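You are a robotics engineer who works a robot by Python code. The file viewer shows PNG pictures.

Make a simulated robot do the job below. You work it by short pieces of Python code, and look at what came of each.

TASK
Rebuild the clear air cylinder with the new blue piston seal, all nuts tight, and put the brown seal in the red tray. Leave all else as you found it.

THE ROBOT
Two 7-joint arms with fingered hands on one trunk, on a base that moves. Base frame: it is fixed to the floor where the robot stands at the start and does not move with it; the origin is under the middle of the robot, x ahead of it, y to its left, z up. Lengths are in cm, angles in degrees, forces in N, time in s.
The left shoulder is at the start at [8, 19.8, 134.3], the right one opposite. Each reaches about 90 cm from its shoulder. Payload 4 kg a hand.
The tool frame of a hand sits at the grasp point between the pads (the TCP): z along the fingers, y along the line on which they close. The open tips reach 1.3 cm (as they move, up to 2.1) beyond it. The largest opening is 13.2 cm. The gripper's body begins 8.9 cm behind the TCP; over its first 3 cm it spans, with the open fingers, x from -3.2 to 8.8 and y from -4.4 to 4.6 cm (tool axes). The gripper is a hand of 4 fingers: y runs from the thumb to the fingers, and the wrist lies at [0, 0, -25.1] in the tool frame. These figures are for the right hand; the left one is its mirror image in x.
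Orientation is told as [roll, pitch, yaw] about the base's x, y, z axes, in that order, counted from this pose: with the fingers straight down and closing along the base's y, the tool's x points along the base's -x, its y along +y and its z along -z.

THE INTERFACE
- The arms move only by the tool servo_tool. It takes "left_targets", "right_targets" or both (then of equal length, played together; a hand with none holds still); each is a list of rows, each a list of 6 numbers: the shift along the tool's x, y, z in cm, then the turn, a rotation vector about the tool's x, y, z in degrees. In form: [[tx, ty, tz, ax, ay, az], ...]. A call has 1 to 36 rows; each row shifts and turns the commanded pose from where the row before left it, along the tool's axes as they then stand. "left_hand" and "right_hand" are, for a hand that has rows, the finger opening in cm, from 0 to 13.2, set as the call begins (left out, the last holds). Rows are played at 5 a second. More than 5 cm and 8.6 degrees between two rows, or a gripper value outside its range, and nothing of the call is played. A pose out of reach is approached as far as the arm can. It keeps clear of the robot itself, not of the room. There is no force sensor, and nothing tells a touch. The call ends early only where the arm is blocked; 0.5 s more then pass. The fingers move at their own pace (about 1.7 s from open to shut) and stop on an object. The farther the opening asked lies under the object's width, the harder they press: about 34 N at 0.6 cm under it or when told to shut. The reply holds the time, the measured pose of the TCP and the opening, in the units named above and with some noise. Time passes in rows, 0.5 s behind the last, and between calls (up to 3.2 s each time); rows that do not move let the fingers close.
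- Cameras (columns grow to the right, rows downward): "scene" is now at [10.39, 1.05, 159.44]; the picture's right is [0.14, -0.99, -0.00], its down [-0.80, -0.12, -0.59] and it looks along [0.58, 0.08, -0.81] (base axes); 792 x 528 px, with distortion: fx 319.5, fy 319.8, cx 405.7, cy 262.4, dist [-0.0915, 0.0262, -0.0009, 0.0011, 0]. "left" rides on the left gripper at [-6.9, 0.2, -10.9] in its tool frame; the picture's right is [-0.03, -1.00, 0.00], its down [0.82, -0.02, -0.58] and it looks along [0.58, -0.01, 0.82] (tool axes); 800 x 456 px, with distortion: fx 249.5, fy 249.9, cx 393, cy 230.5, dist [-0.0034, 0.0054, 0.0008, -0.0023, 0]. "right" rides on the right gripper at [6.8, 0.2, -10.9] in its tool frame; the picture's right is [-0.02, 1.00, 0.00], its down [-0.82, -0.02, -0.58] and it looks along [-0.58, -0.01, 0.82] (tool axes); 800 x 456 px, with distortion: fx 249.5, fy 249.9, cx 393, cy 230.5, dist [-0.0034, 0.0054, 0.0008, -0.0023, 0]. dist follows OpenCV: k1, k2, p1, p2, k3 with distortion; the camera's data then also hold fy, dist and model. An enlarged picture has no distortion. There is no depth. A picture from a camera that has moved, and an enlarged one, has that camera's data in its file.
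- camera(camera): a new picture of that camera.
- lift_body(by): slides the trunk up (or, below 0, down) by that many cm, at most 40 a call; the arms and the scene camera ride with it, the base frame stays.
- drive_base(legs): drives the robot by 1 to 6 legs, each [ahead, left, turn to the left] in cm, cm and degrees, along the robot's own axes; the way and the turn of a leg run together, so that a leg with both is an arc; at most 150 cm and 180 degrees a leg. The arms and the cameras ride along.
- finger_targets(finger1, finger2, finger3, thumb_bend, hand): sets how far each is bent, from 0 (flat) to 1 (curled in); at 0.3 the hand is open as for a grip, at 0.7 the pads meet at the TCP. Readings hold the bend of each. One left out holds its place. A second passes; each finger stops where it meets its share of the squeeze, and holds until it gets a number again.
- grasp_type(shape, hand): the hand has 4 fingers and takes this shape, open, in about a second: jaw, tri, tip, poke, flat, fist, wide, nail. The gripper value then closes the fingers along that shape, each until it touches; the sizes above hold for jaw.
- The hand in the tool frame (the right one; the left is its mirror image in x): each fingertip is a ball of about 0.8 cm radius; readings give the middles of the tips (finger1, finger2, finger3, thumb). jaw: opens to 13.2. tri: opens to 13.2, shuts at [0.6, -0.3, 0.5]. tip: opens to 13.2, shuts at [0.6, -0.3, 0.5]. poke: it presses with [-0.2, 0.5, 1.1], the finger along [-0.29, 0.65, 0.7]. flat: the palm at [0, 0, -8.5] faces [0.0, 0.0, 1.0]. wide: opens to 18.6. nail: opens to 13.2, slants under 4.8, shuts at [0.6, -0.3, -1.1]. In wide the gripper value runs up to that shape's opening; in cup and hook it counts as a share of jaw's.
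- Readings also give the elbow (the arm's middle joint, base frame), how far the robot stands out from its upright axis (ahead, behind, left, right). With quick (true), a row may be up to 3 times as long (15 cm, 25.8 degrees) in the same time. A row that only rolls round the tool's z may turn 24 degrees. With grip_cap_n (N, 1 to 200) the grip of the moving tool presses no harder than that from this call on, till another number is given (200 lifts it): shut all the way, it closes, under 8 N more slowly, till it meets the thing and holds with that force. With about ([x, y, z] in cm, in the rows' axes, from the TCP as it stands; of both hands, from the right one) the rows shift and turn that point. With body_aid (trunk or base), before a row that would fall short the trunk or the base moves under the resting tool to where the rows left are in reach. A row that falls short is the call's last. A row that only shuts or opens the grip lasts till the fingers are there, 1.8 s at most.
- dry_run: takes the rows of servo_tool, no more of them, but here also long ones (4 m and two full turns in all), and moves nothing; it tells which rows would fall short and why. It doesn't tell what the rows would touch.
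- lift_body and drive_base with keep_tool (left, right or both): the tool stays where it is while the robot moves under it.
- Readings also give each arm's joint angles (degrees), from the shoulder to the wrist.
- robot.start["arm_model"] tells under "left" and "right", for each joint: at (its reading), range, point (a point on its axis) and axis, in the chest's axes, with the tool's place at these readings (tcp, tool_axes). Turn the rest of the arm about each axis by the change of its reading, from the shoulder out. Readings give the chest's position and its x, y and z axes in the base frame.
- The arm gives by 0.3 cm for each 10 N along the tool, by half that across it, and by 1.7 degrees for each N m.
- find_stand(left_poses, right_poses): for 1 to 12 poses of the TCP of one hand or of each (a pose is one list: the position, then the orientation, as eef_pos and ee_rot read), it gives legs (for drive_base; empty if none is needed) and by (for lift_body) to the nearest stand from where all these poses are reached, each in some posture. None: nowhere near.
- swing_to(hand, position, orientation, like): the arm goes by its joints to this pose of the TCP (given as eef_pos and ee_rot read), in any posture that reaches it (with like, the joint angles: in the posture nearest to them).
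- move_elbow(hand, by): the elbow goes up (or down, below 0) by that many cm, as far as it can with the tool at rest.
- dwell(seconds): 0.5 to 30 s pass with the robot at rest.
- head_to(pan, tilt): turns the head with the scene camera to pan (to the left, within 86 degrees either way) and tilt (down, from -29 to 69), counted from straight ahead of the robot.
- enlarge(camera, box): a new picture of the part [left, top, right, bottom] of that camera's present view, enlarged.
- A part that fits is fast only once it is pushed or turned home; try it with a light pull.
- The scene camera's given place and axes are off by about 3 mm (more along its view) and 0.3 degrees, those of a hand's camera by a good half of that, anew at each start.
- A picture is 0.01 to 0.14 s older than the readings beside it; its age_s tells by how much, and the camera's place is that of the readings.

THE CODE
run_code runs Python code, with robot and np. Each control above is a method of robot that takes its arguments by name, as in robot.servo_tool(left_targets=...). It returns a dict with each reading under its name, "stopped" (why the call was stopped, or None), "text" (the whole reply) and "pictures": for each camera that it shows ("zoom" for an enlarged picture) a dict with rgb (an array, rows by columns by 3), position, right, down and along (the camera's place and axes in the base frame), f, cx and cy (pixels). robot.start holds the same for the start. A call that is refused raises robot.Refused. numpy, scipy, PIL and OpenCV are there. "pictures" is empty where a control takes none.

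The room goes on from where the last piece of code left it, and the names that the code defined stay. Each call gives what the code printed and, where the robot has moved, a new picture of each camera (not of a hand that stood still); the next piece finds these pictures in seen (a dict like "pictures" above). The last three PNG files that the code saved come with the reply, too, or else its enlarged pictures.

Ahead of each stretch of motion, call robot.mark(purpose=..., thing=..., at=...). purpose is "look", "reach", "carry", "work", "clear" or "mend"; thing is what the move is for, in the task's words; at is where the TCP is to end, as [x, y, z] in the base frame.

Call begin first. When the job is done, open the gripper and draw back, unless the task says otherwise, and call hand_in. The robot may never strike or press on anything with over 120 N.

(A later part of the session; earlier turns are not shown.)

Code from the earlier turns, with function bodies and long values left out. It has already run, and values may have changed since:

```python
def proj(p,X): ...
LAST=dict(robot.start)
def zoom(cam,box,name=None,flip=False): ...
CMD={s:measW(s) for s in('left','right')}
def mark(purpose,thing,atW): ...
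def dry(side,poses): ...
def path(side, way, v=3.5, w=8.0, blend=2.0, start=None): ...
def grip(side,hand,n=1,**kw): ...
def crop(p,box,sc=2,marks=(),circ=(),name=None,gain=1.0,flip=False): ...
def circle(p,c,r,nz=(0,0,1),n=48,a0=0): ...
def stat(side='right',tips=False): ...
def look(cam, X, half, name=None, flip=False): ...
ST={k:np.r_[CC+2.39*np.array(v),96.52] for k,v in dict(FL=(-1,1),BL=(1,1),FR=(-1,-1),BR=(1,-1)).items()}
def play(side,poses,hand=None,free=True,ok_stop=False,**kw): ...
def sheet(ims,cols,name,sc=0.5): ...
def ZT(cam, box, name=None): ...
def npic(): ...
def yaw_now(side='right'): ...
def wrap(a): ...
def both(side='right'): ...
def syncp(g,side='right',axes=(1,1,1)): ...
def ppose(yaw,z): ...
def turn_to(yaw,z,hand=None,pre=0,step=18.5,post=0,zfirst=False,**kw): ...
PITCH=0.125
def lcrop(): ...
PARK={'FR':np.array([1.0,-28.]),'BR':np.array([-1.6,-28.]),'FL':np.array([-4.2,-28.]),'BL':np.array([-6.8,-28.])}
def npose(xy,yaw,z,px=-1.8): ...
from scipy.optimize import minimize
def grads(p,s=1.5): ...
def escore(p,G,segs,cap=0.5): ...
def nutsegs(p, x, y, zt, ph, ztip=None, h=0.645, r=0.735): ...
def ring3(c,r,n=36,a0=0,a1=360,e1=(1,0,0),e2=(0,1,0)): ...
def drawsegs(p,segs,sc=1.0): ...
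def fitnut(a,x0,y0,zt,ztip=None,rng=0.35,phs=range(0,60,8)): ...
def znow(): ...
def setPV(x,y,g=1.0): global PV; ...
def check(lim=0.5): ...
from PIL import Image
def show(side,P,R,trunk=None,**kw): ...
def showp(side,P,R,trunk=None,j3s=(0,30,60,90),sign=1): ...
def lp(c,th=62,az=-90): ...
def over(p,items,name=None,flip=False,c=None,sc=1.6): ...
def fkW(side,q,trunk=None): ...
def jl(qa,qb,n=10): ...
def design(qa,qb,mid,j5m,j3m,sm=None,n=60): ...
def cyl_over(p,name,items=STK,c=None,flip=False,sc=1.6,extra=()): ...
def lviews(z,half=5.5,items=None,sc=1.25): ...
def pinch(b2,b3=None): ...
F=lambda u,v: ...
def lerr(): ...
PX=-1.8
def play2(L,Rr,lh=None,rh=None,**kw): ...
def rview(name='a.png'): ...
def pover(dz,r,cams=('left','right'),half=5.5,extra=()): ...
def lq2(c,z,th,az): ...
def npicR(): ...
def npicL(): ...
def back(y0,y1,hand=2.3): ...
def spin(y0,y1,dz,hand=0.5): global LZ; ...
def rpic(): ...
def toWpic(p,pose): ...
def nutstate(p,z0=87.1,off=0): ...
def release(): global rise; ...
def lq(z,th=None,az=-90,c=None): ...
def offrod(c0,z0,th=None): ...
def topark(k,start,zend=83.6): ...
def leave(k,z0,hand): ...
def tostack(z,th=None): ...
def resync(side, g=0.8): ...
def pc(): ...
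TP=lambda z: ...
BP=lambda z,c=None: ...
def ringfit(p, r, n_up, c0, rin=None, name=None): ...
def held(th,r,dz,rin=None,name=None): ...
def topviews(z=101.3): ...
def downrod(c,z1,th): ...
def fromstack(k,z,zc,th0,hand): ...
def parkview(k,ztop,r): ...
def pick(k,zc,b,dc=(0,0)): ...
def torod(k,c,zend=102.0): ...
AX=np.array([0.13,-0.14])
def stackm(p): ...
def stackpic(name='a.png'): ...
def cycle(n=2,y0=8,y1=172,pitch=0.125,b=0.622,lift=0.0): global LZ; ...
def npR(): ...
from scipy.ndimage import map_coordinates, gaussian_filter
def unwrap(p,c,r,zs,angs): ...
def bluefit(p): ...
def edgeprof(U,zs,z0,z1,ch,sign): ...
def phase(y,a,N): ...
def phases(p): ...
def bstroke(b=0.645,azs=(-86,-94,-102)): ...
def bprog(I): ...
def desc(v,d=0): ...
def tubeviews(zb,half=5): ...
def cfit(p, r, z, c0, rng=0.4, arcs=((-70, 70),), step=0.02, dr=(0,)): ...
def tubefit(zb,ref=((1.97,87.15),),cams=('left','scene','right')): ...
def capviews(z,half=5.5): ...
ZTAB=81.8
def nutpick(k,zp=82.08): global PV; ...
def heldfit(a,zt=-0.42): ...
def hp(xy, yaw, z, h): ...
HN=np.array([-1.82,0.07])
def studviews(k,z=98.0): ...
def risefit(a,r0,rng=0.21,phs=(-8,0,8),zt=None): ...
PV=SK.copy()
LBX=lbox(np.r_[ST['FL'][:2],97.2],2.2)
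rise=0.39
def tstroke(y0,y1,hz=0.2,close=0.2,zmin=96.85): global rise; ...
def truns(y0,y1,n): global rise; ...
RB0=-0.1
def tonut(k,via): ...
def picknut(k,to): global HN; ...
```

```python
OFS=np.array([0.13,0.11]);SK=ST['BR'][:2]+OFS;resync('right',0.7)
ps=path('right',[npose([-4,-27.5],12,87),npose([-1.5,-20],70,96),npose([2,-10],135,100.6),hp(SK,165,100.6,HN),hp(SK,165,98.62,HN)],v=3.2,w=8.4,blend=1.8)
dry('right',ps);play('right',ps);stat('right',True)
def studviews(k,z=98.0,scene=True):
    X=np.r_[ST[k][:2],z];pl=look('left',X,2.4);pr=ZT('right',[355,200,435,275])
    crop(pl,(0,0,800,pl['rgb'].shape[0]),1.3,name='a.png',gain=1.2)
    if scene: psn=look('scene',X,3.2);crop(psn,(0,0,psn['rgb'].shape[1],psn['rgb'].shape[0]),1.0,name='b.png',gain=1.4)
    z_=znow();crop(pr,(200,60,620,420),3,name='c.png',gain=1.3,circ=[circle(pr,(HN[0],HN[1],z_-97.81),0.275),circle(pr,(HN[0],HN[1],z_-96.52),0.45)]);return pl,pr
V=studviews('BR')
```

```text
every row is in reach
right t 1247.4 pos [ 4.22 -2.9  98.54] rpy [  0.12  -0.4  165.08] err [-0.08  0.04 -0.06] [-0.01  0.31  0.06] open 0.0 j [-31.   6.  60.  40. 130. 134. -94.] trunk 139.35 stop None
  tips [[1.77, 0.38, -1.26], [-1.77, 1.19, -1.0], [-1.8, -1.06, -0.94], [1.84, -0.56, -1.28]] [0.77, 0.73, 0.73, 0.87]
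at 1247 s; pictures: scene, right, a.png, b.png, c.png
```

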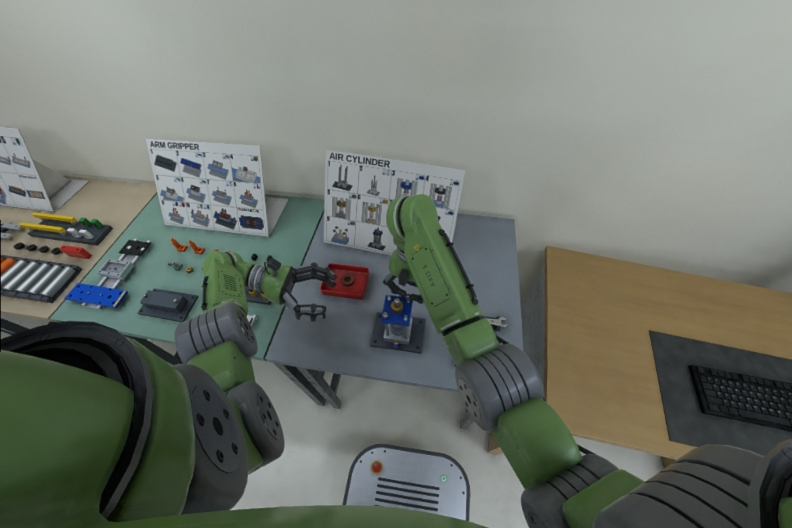

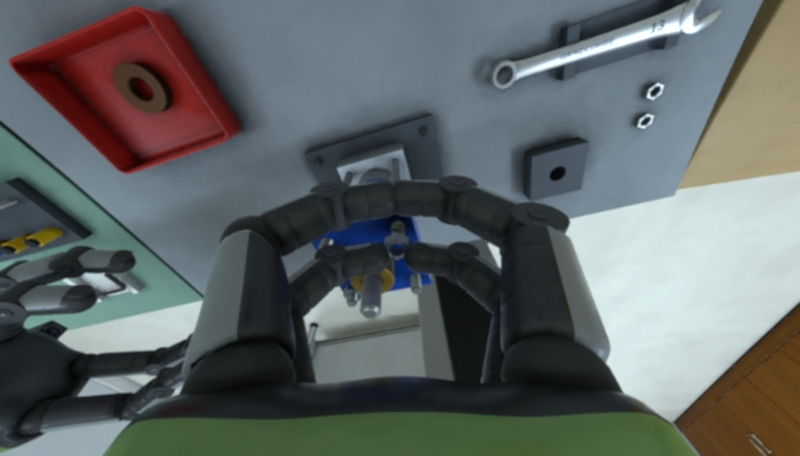

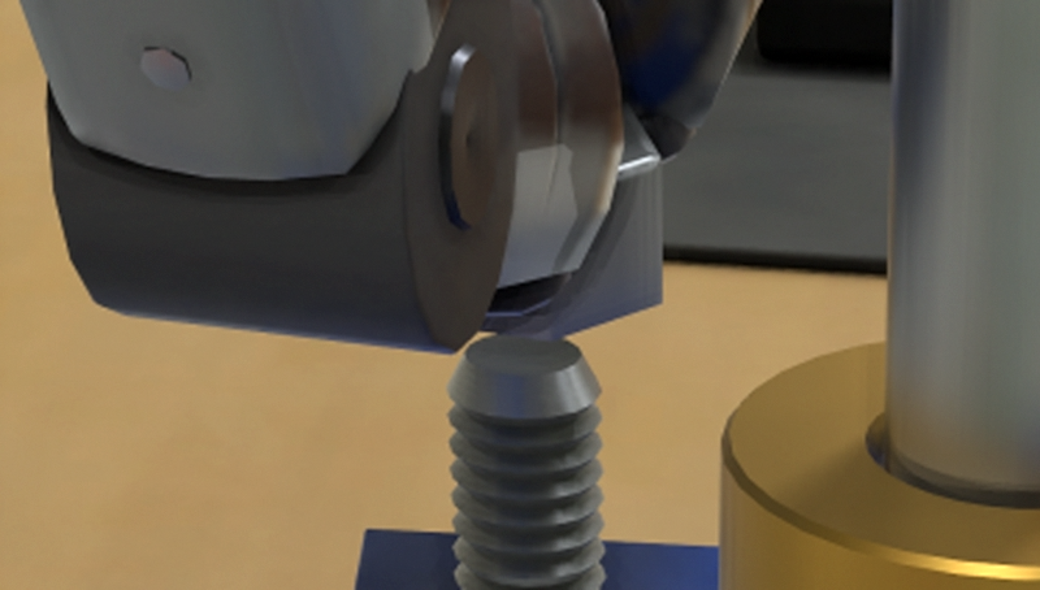

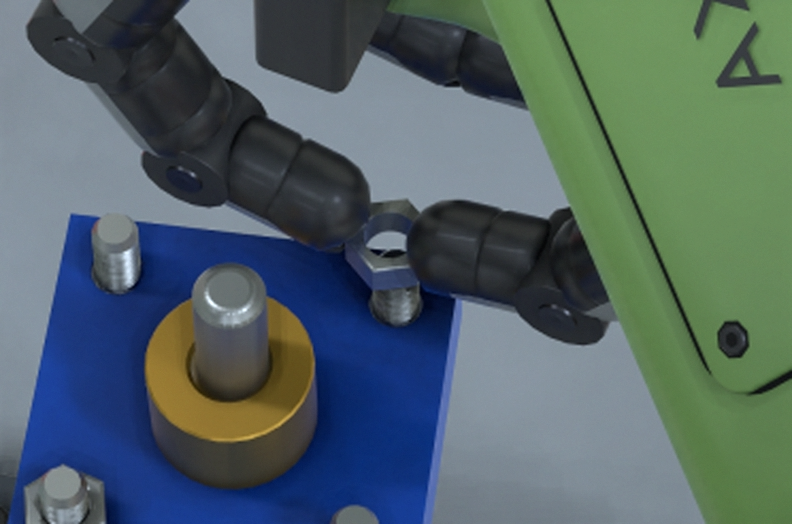

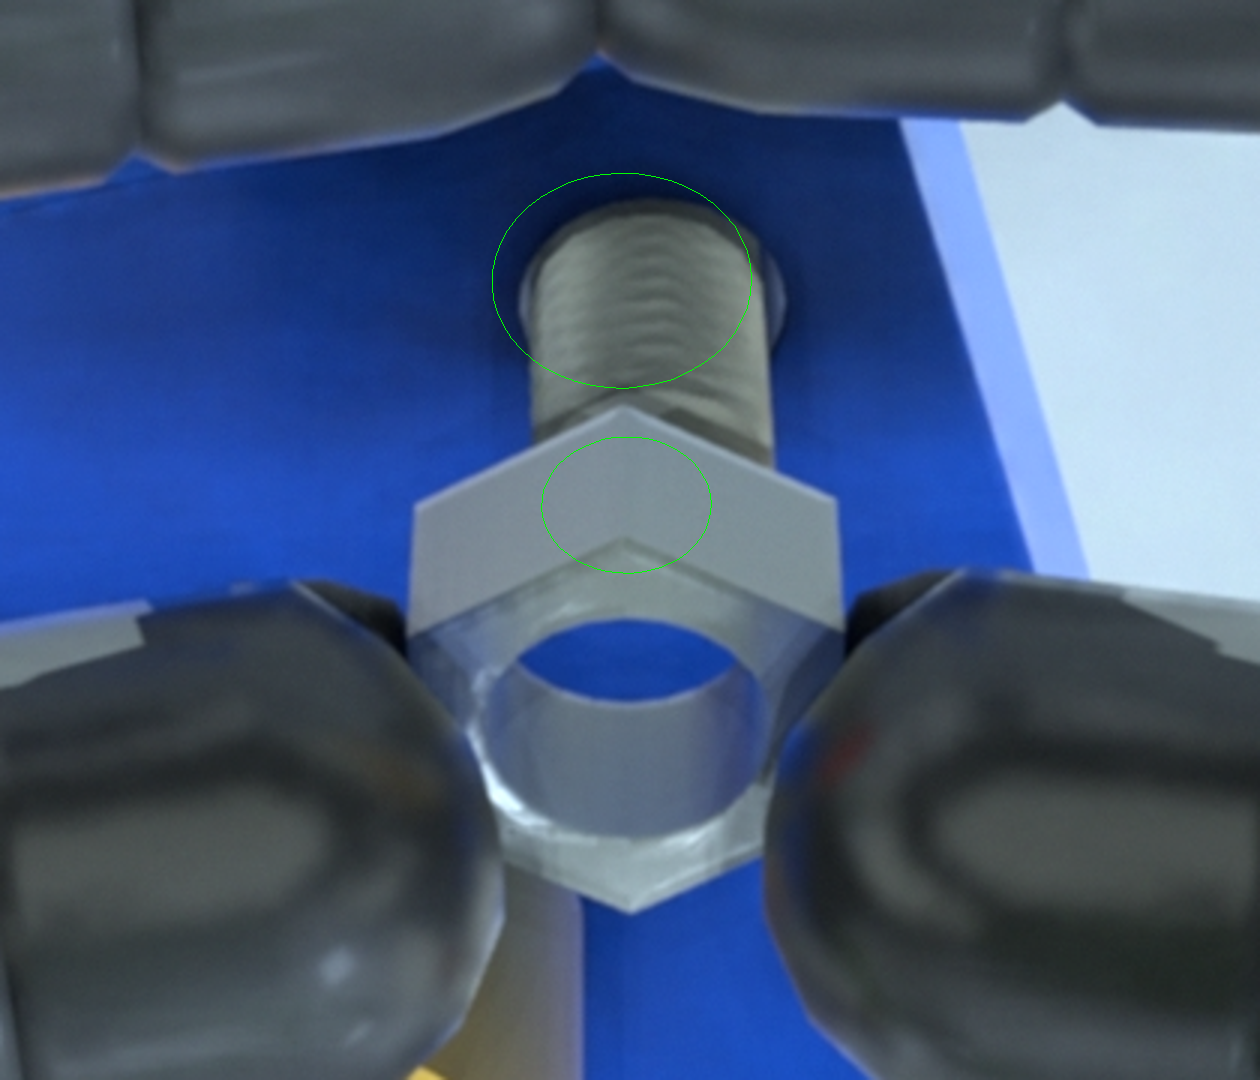

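```python
def hexover(p,c,zb,az,h=0.645,r=0.745):
    an=np.radians(az+60*np.arange(7));V=np.c_[c[0]+r*np.cos(an),c[1]+r*np.sin(an)]
    L=[proj(p,np.c_[V,np.full(7,z)]) for z in(zb,zb+h)]+[proj(p,np.array([[*v,zb],[*v,zb+h]])) for v in V[:6]];return L
def studover(p,c): return [circle(p,np.r_[c[:2],97.81],0.285),circle(p,np.r_[c[:2],96.52],0.45)]
psn=look('scene',np.r_[ST['BR'][:2],97.8],2.5);pl=look('left',np.r_[ST['BR'][:2],98.0],2.0)
print(psn['rgb'].shape,proj(psn,ST['BR']),proj(pl,np.r_[ST['BR'][:2],97.81]))
crop(psn,(200,100,600,430),3,name='a.png',gain=1.5);crop(pl,(200,50,600,380),3,name='b.png',gain=1.3)
```

```text
(524, 792, 3) [395.71 297.29] [403.56 260.23]
at 1247 s; pictures: a.png, b.png
```

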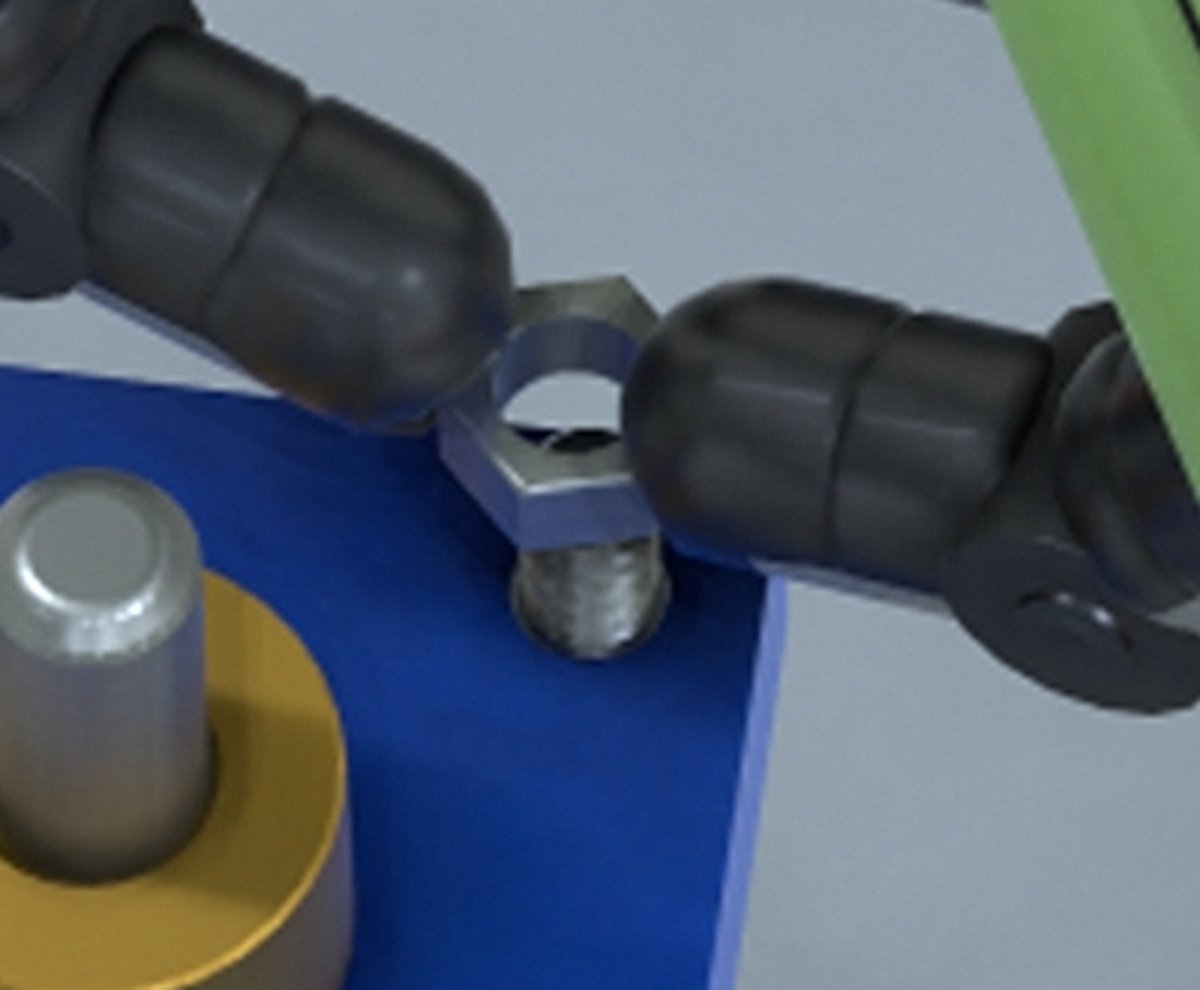

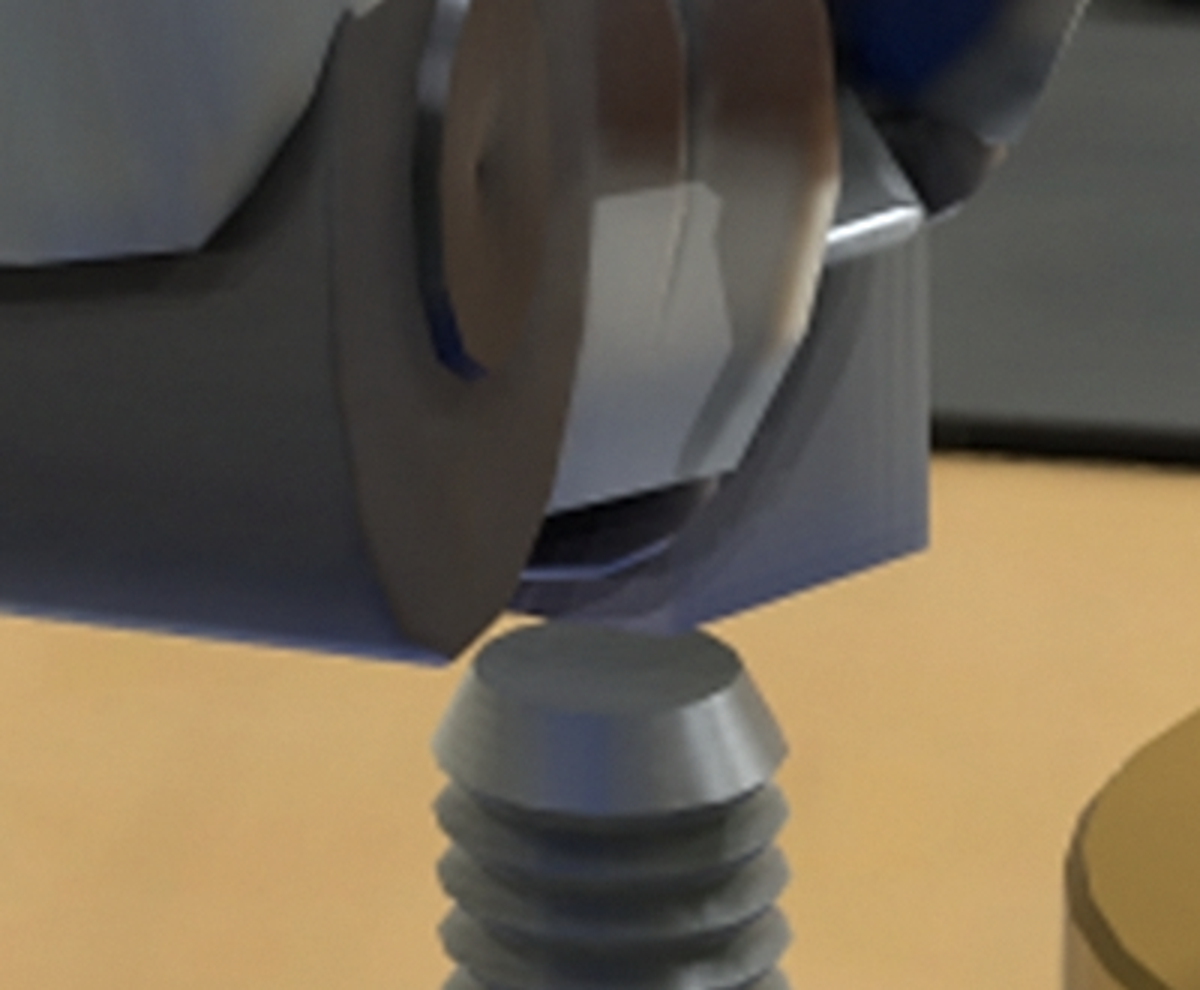

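```python
SK=SK+np.array([0.02,-0.085])
def seatnut(yaw,z0,zth,first=True):
    # z0: commanded height at which the nut meets the tip; zth: at which it meets the thread
    play('right',[hp(SK,yaw,z,HN) for z in(z0+0.15,z0-0.05,z0-0.25,z0-0.45)],free=False);e=both()-CMD['right'][0];a0=npic();print('in',e.round(2))
    Image.fromarray(a0['rgb']).save('b.png')
    return e,a0
e,a0=seatnut(165,98.27,97.48)
```

```text
in [-0.06 -0.01 -0.16]
at 1249 s; pictures: scene, right, b.png
```

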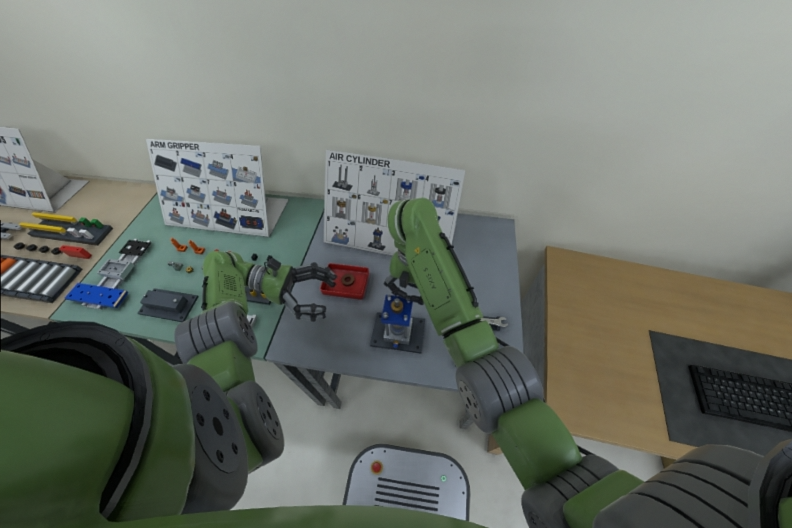

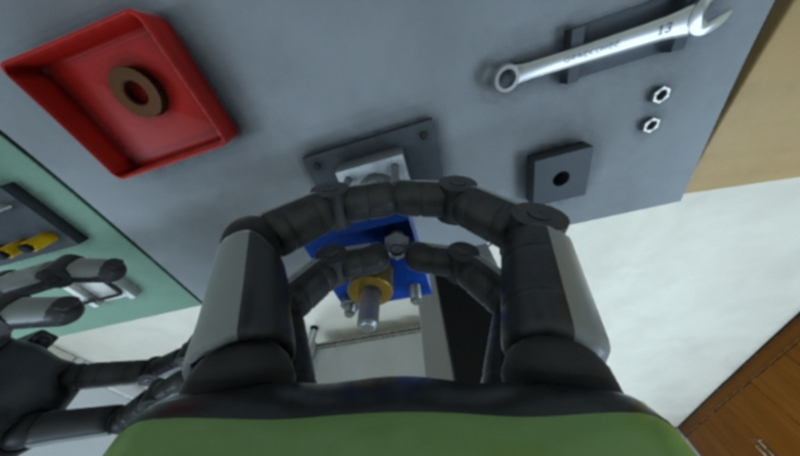

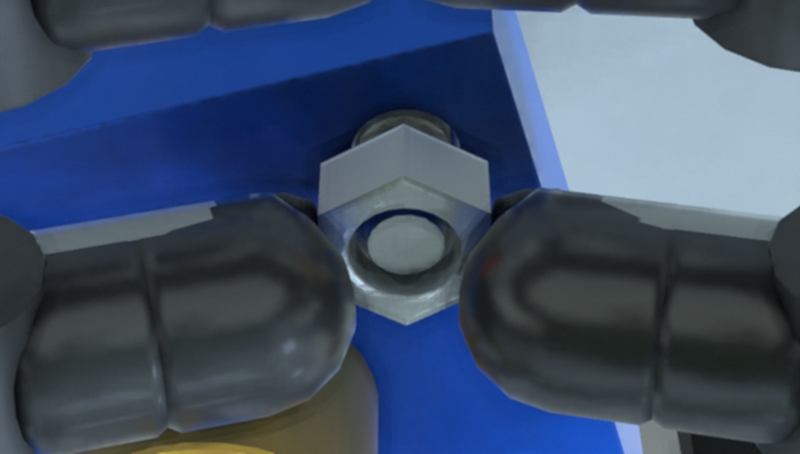

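```python
def startnut(y0,y1,zp):
    global PV,rise
    z=CMD['right'][0][2]
    play('right',[hp(SK,y0,v,HN) for v in((z+zp)/2,zp)],free=False);print((both()-CMD['right'][0]).round(2))
    mark('work','nut',hp(SK,y1,96.85,HN)[0])
    play('right',[hp(SK,y,zp-0.02,HN) for y in np.linspace(y0,y1,4)[1:]],free=False,quick=True);print(check())
    PV=SK.copy();rise=0.46
    turn_to(y0,zp-0.1,hand=1.5,pre=1,step=20.1)
    o,im=risefit(npic(),rise);print('start',np.round(o,2));setPV(o[1],o[2],0.5);Image.fromarray(im).save('b.png');return o
o=startnut(165,105,97.42)
print(CMD['right'][0],both())
```

```text
[-0.17  0.02 -0.06]
[-0.07  0.13 -0.17]
start [ 0.75 -2.25  0.03  0.54  0.16  0.41]
[ 4.32 -3.09 97.32] [ 4.34 -3.07 97.22]
at 1252 s; pictures: scene, right, b.png
```

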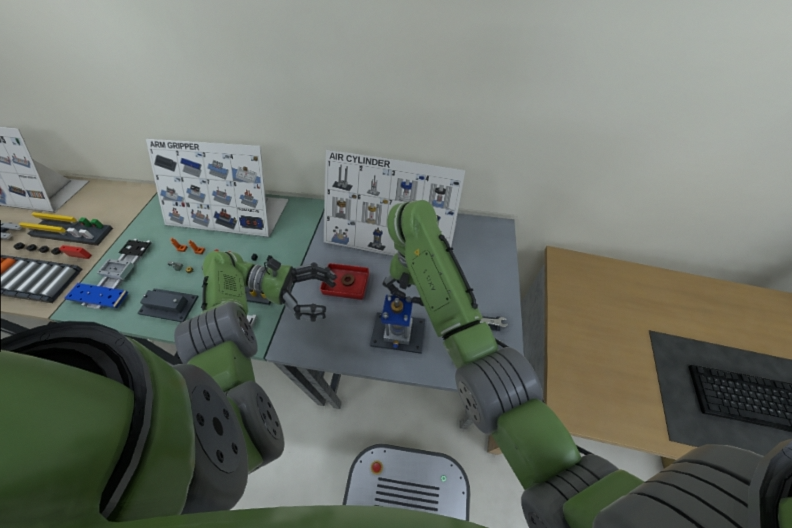

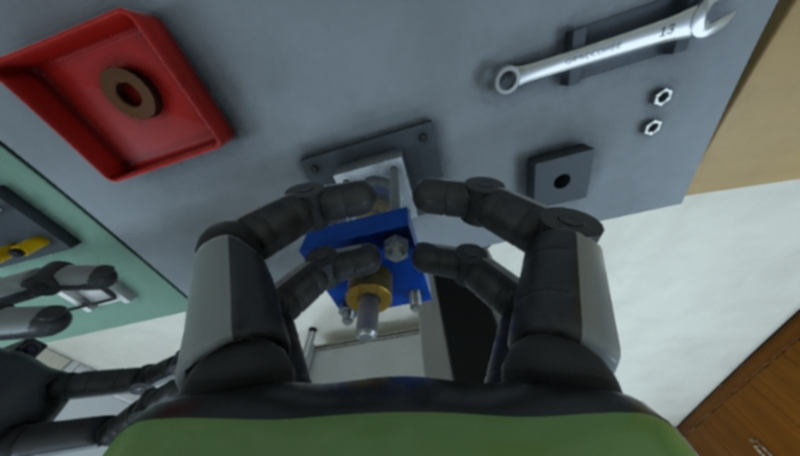

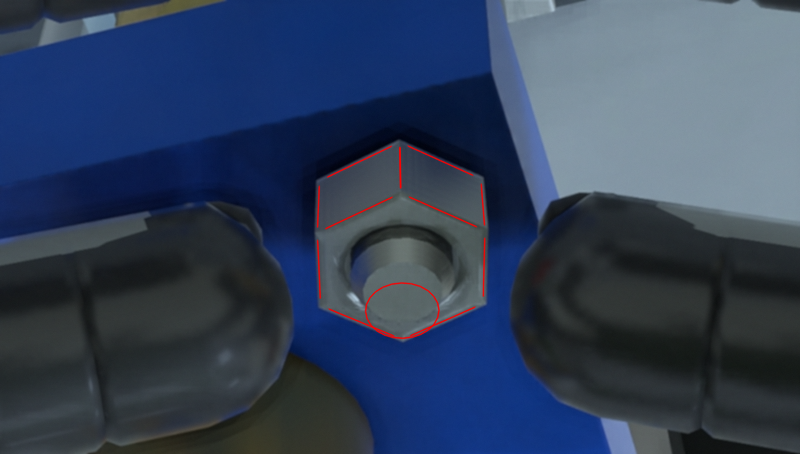

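```python
DZ=0.12
def risefit(a,r0,rng=0.21,phs=(-8,0,8)):
    z=znow()-DZ;zt=z-97.165-(r0+RB0)
    G1=grads(a,4);G2=grads(a,1.5);best=[]
    for dx in np.arange(-rng,rng+.01,0.07):
        for dy in np.arange(-rng,rng+.01,0.07):
            for ph in phs: best.append((escore(a,G1,nutsegs(a,PX+dx,dy,zt,ph,None),0.25),PX+dx,dy,ph))
    best.sort(reverse=True);out=[]
    for b in best[:3]:
        v0=np.array([b[1],b[2],b[3]/100]);s=minimize(lambda v:-escore(a,G2,nutsegs(a,v[0],v[1],zt,v[2]*100,None)),v0,method='Nelder-Mead',options=dict(initial_simplex=v0+np.r_[np.zeros((1,3)),np.eye(3)*.03],xatol=2e-3,fatol=3e-4));out.append((-s.fun,*s.x))
    s0,x,y,ph=max(out);ph*=100
    h0=0.645-(r0+RB0);hs=np.arange(h0-0.16,h0+0.161,0.01);sc2=gaussian_filter(np.array([escore(a,G2,[ring3(np.array([x,y,zt-h]),0.285,32)],0.25) for h in hs]),1.0);h=hs[np.argmax(sc2)]
    return (s0,x,y,ph,0.645-h,sc2.max()),drawsegs(a,nutsegs(a,x,y,zt,ph,zt-h))
def tstroke(y0,y1,hz=0.12,close=0.2,zmin=96.83):
    global rise
    y=yaw_now();z=CMD['right'][0][2];rise=max(rise-PITCH/6,0);z1=max(zmin,96.52+rise+hz)+DZ;d=wrap(y1-y);N=int(np.ceil(abs(d)/20.1))
    play('right',[ppose(y,(z+z1)/2)]+[ppose(y,z1+0.02)]*2+[ppose(y+d*(k+1)/N,z1) for k in range(N)],hand=close,free=False,quick=True);e=check()
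    tips=np.array(LAST['right_fingertips'])[1:3,1];a1=npic() if rise<0.08 else None
    turn_to(y0,z1,hand=1.5,pre=1,step=20.1);syncp(0.3,axes=(0,0,1))
    a=npic();o,im=risefit(a,rise,rng=0.14,phs=(0,))
    if o[0]<0.66 or abs(o[3])>6: o,im=risefit(a,rise,phs=range(-28,33,8))
    if o[0]>0.5 and abs(o[1]-PX)<0.35 and abs(o[2])<0.35: setPV(o[1],o[2],0.35)
    return o,im,(a1['rgb'] if a1 else im),e,tips
def truns(y0,y1,n):
    global rise,NS
    ims=[]
    for i in range(n):
        o,im,a1,e,tips=tstroke(y0,y1);NS+=1;print(NS,'fit',np.round(o,2),'model',round(rise+RB0,2),e.round(2),tips)
        if o[0]>0.6 and o[5]>0.7: rise=max(0,rise+0.25*(o[4]-RB0-rise))
        ims.append((a1,im))
        if o[0]<0.55 or abs((o[3]+30)%60-30)>4 or not 2.05<tips[0]-tips[1]<2.62: print('nut lags');break
    sheet([x for pr in ims[-2:] for x in pr],2,'a.png',0.8);print('t',LAST['t'],'PV',PV,'trunk',LAST['chest position'][2]);return o
RB0=-0.12;PV=SK.copy();rise=0.51;NS=1
o,im=risefit(npic(),rise);print(np.round(o,2));Image.fromarray(im).save('b.png')
o=truns(165,105,8)
```

```text
[ 0.8  -1.94  0.03  0.31  0.36  0.61]
2 fit [ 0.83 -1.93  0.05  0.    0.34  0.65] model 0.37 [ 0.06 -0.02 -0.01] [ 1.25 -1.16]
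3 fit [ 0.86 -1.77  0.02  0.45  0.32  0.6 ] model 0.35 [-0.04  0.04 -0.02] [ 1.19 -1.24]
4 fit [ 0.82 -1.84 -0.01  0.57  0.3   0.6 ] model 0.33 [-0.06  0.14  0.02] [ 1.08 -1.13]
5 fit [ 0.85 -1.72 -0.05  0.18  0.28  0.68] model 0.31 [-0.03  0.05 -0.08] [ 1.12 -1.14]
6 fit [ 0.84 -1.82  0.05  0.3   0.26  0.7 ] model 0.29 [-0.11 -0.06 -0.11] [ 1.07 -1.24]
7 fit [ 0.85 -1.79  0.03  0.7   0.24  0.73] model 0.27 [-0.15  0.04  0.01] [ 1.12 -1.28]
8 fit [ 0.84 -1.85 -0.04  0.65  0.21  0.74] model 0.24 [-0.09  0.12 -0.04] [ 1.05 -1.21]
9 fit [ 0.83 -1.8   0.03  0.15  0.19  0.75] model 0.21 [-0.04  0.01  0.03] [ 1.15 -1.19]
t 1286.7 PV [ 2.53 -2.64] trunk 139.58
at 1287 s; pictures: scene, b.png, a.png
```

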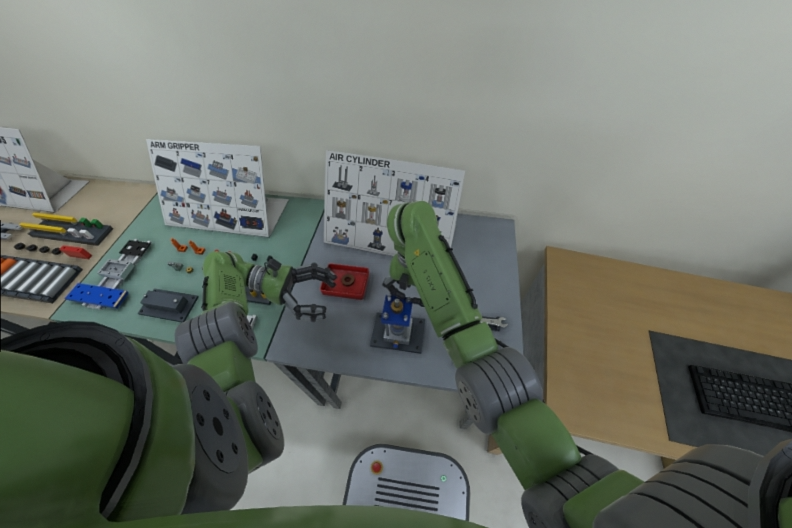

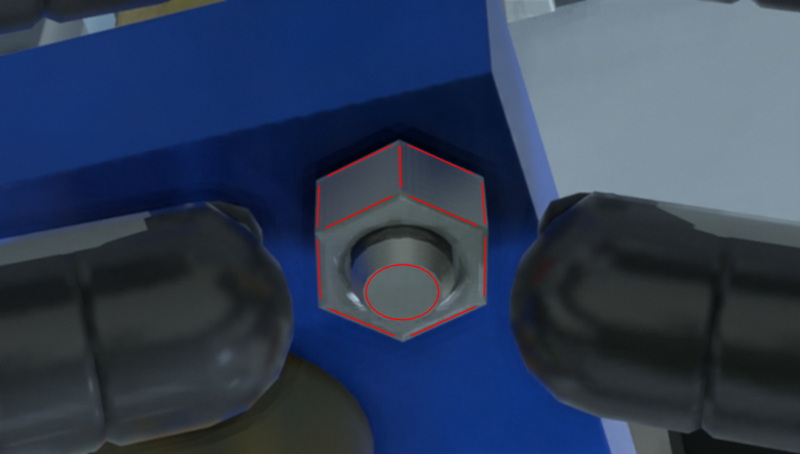

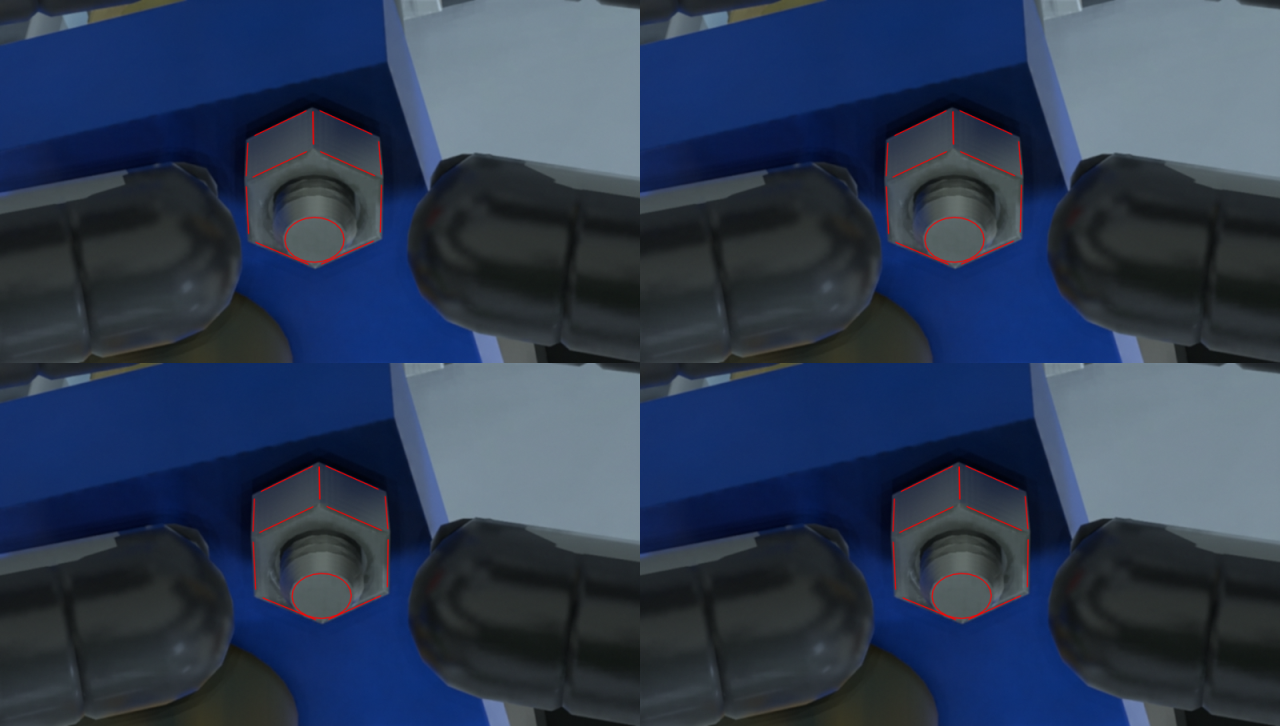

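```python
o=truns(165,105,18)
```

```text
10 fit [ 0.84 -1.75  0.03  0.29  0.18  0.82] model 0.18 [-0.14  0.1  -0.02] [ 1.27 -1.2 ]
11 fit [ 0.8  -1.84 -0.07  0.72  0.18  0.82] model 0.16 [-0.07  0.12  0.07] [ 1.12 -1.14]
12 fit [ 0.77 -1.9   0.01  0.96  0.15  0.81] model 0.15 [-0.1   0.01 -0.06] [ 1.03 -1.2 ]
13 fit [ 0.78 -1.71 -0.02  0.35  0.11  0.83] model 0.13 [-0.04  0.08 -0.04] [ 1.06 -1.14]
14 fit [ 0.77 -1.78  0.07  1.36  0.13  0.82] model 0.1 [-0.08  0.08 -0.  ] [ 1.11 -1.17]
15 fit [ 0.77 -1.8  -0.    1.49  0.11  0.81] model 0.09 [-0.13  0.11  0.03] [ 1.22 -1.16]
16 fit [ 0.85 -1.79  0.02 16.35  0.07  0.84] model 0.07 [-0.13  0.16  0.2 ] [ 0.85 -0.95]
nut lags
t 1316.4 PV [ 2.53 -2.65] trunk 139.68
at 1316 s; pictures: scene, a.png
```

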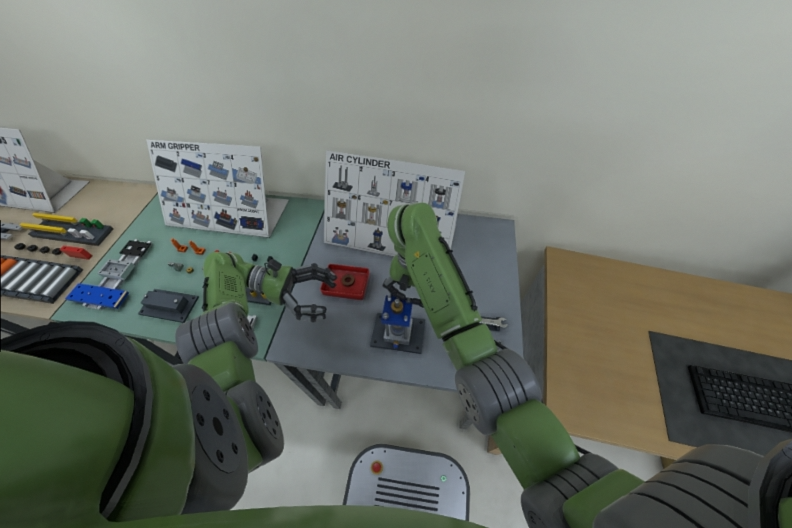

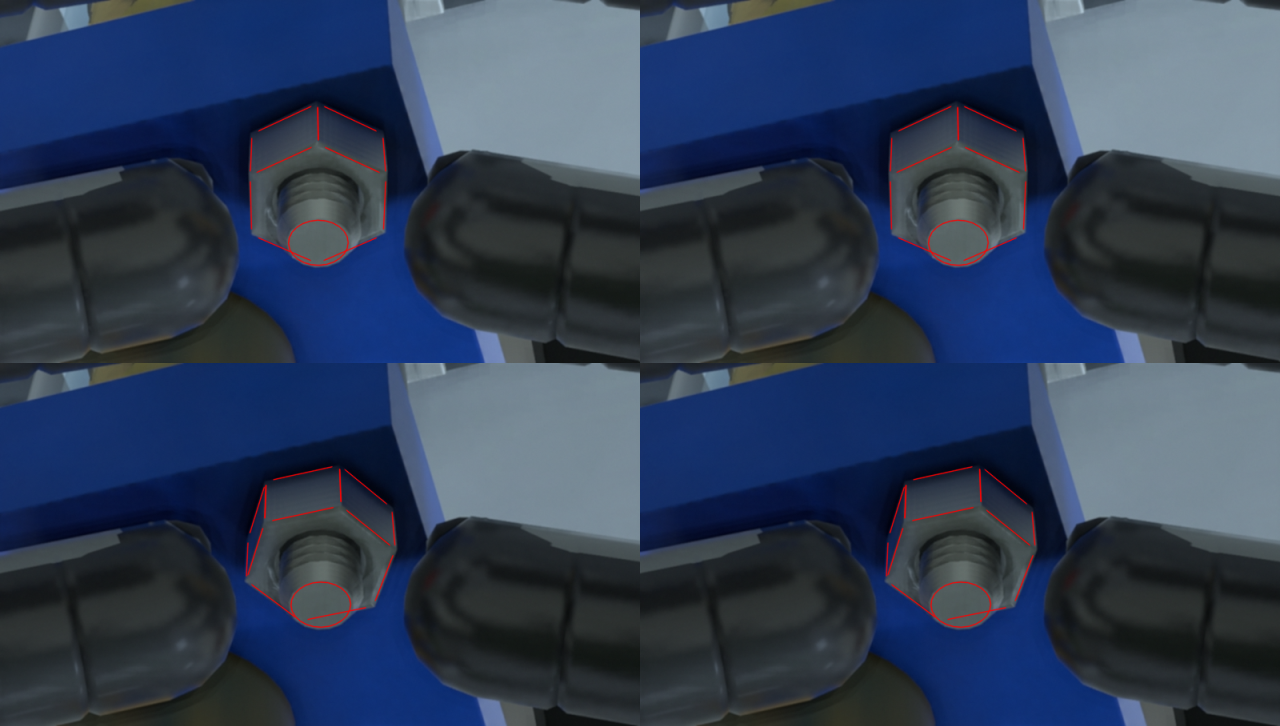

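```python
pl=look('left',np.r_[AX,96],5.2);crop(pl,(0,0,800,pl['rgb'].shape[0]),1.8,name='a.png',gain=1.3)
psn=look('scene',np.r_[AX,95],7);crop(psn,(0,0,792,psn['rgb'].shape[0]),1.7,name='b.png',gain=1.5)
pr=ZT('right',[290,190,450,330]);crop(pr,(0,0,pr['rgb'].shape[1],pr['rgb'].shape[0]),1.8,name='c.png',gain=1.4)
```

```text
at 1316 s; pictures: a.png, b.png, c.png
```

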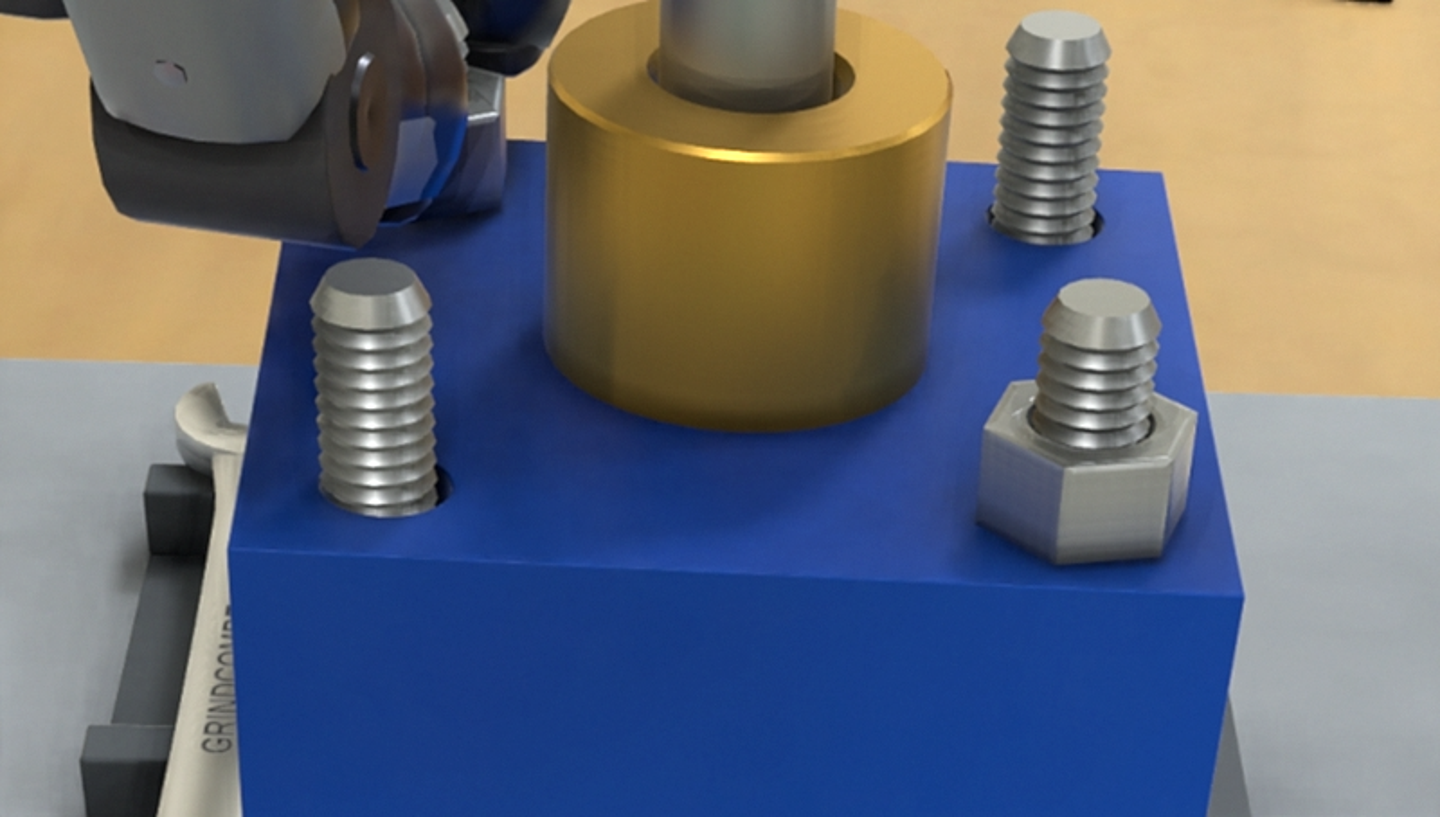

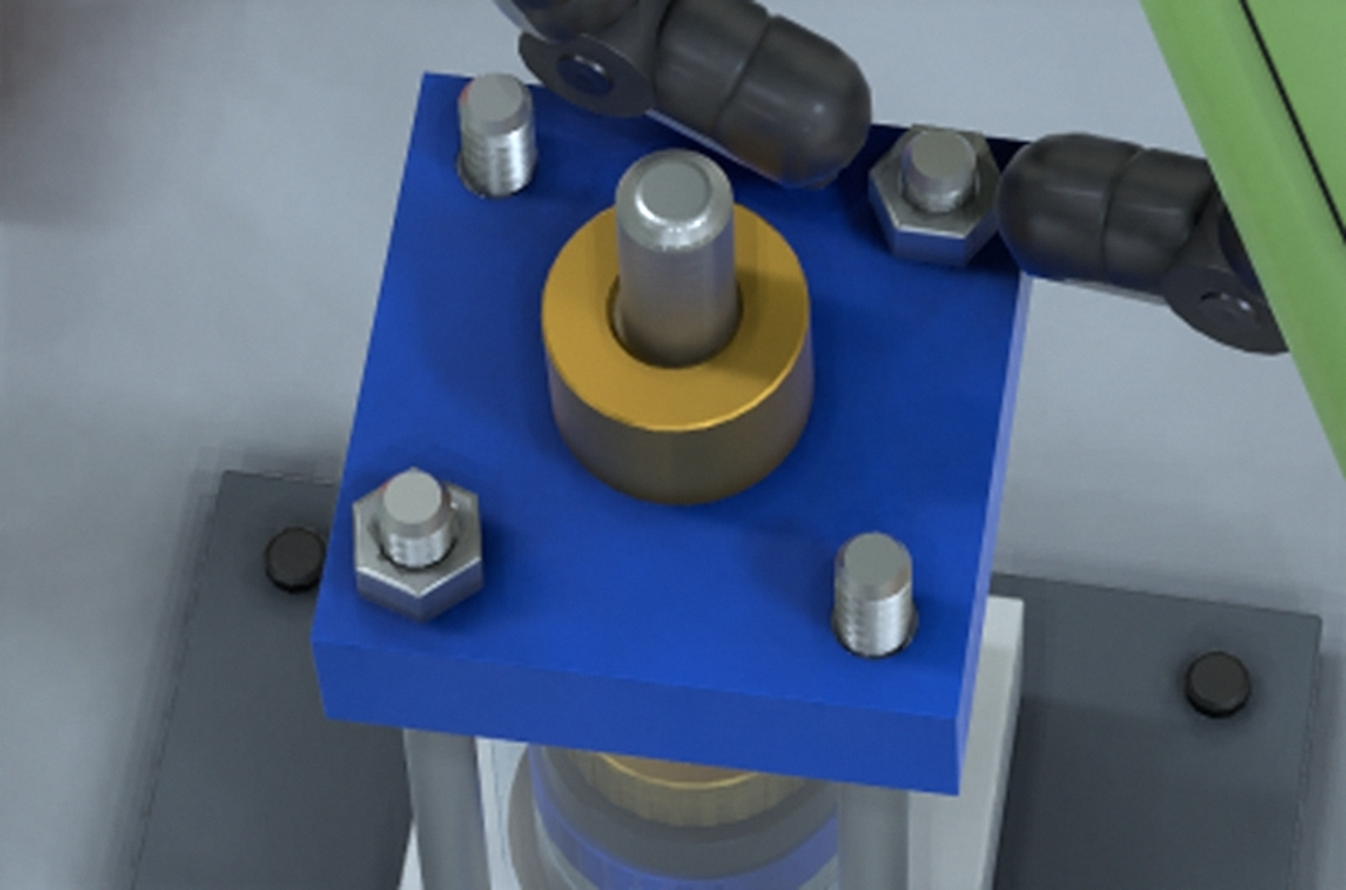

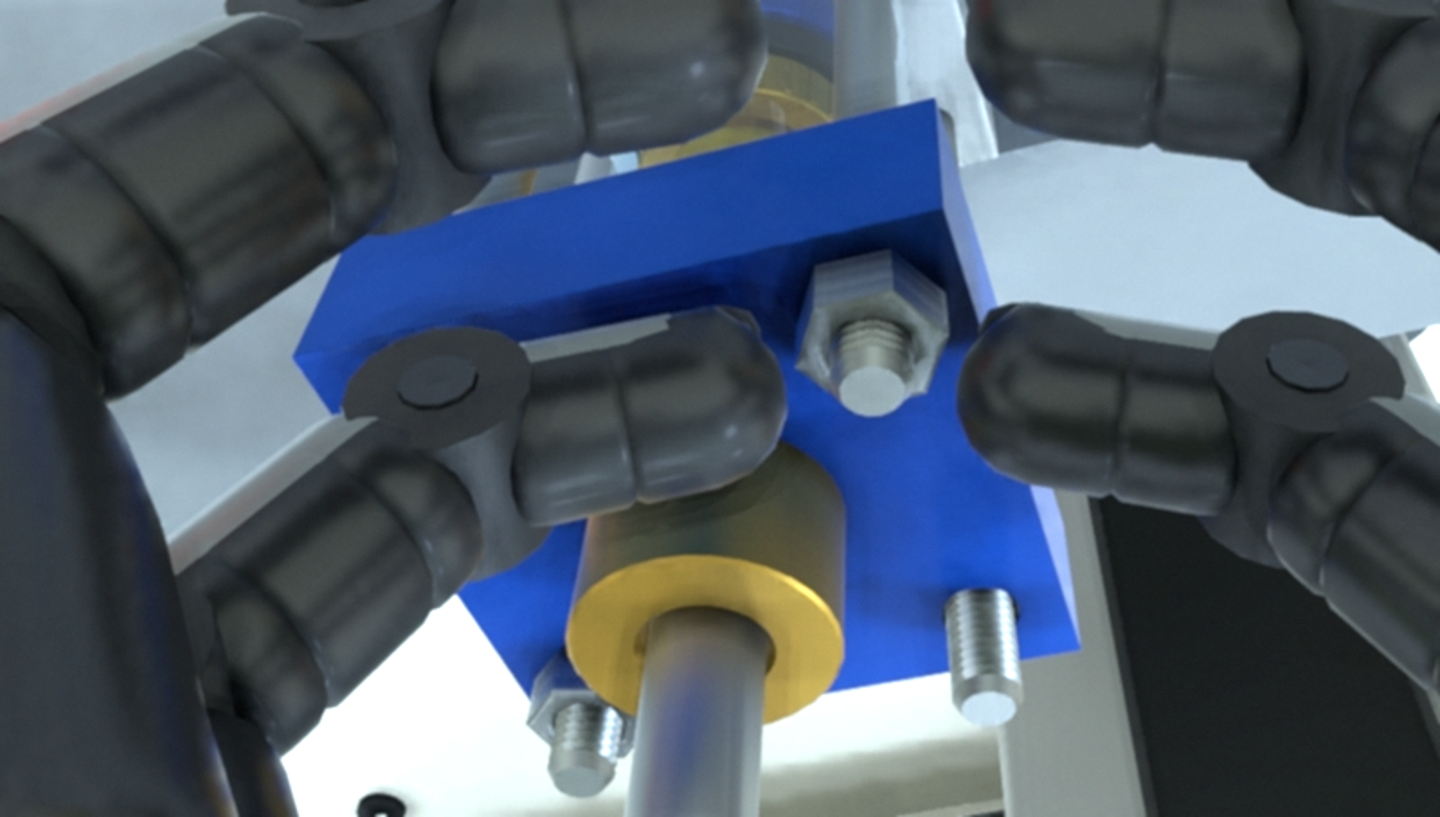

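```python
def ustroke(ya,yb,z):
    turn_to(ya,z,hand=1.5,pre=1,step=20.1);a0=npic()
    d=wrap(yb-ya);N=int(np.ceil(abs(d)/20.1))
    play('right',[ppose(ya,z)]*3+[ppose(ya+d*(k+1)/N,z) for k in range(N)],hand=0.2,free=False,quick=True);e=check();a1=npic()
    print(ya,yb,e.round(2),np.array(LAST['right_fingertips'])[1:3,1]);return [a0['rgb'],a1['rgb']]
mark('mend','nut',ppose(165,97.0)[0])
z=CMD['right'][0][2];print(z)
L=ustroke(148.6,165,z)+ustroke(105,165,z)
grip('right',1.5,2);a=npic();o,im=risefit(a,0.22);print(np.round(o,2))
sheet(L+[im],2,'a.png',0.8)
pl=look('left',np.r_[AX,96],5.2);crop(pl,(0,0,800,pl['rgb'].shape[0]),1.8,name='b.png',gain=1.3)
```

```text
96.95641257900317
148.6 165 [-0.05  0.17  0.  ] [ 1.14 -1.21]
105 165 [-0.05  0.13 -0.04] [ 1.12 -1.16]
[ 0.75 -1.9  -0.05  0.69  0.12  0.83]
at 1326 s; pictures: scene, a.png, b.png
```

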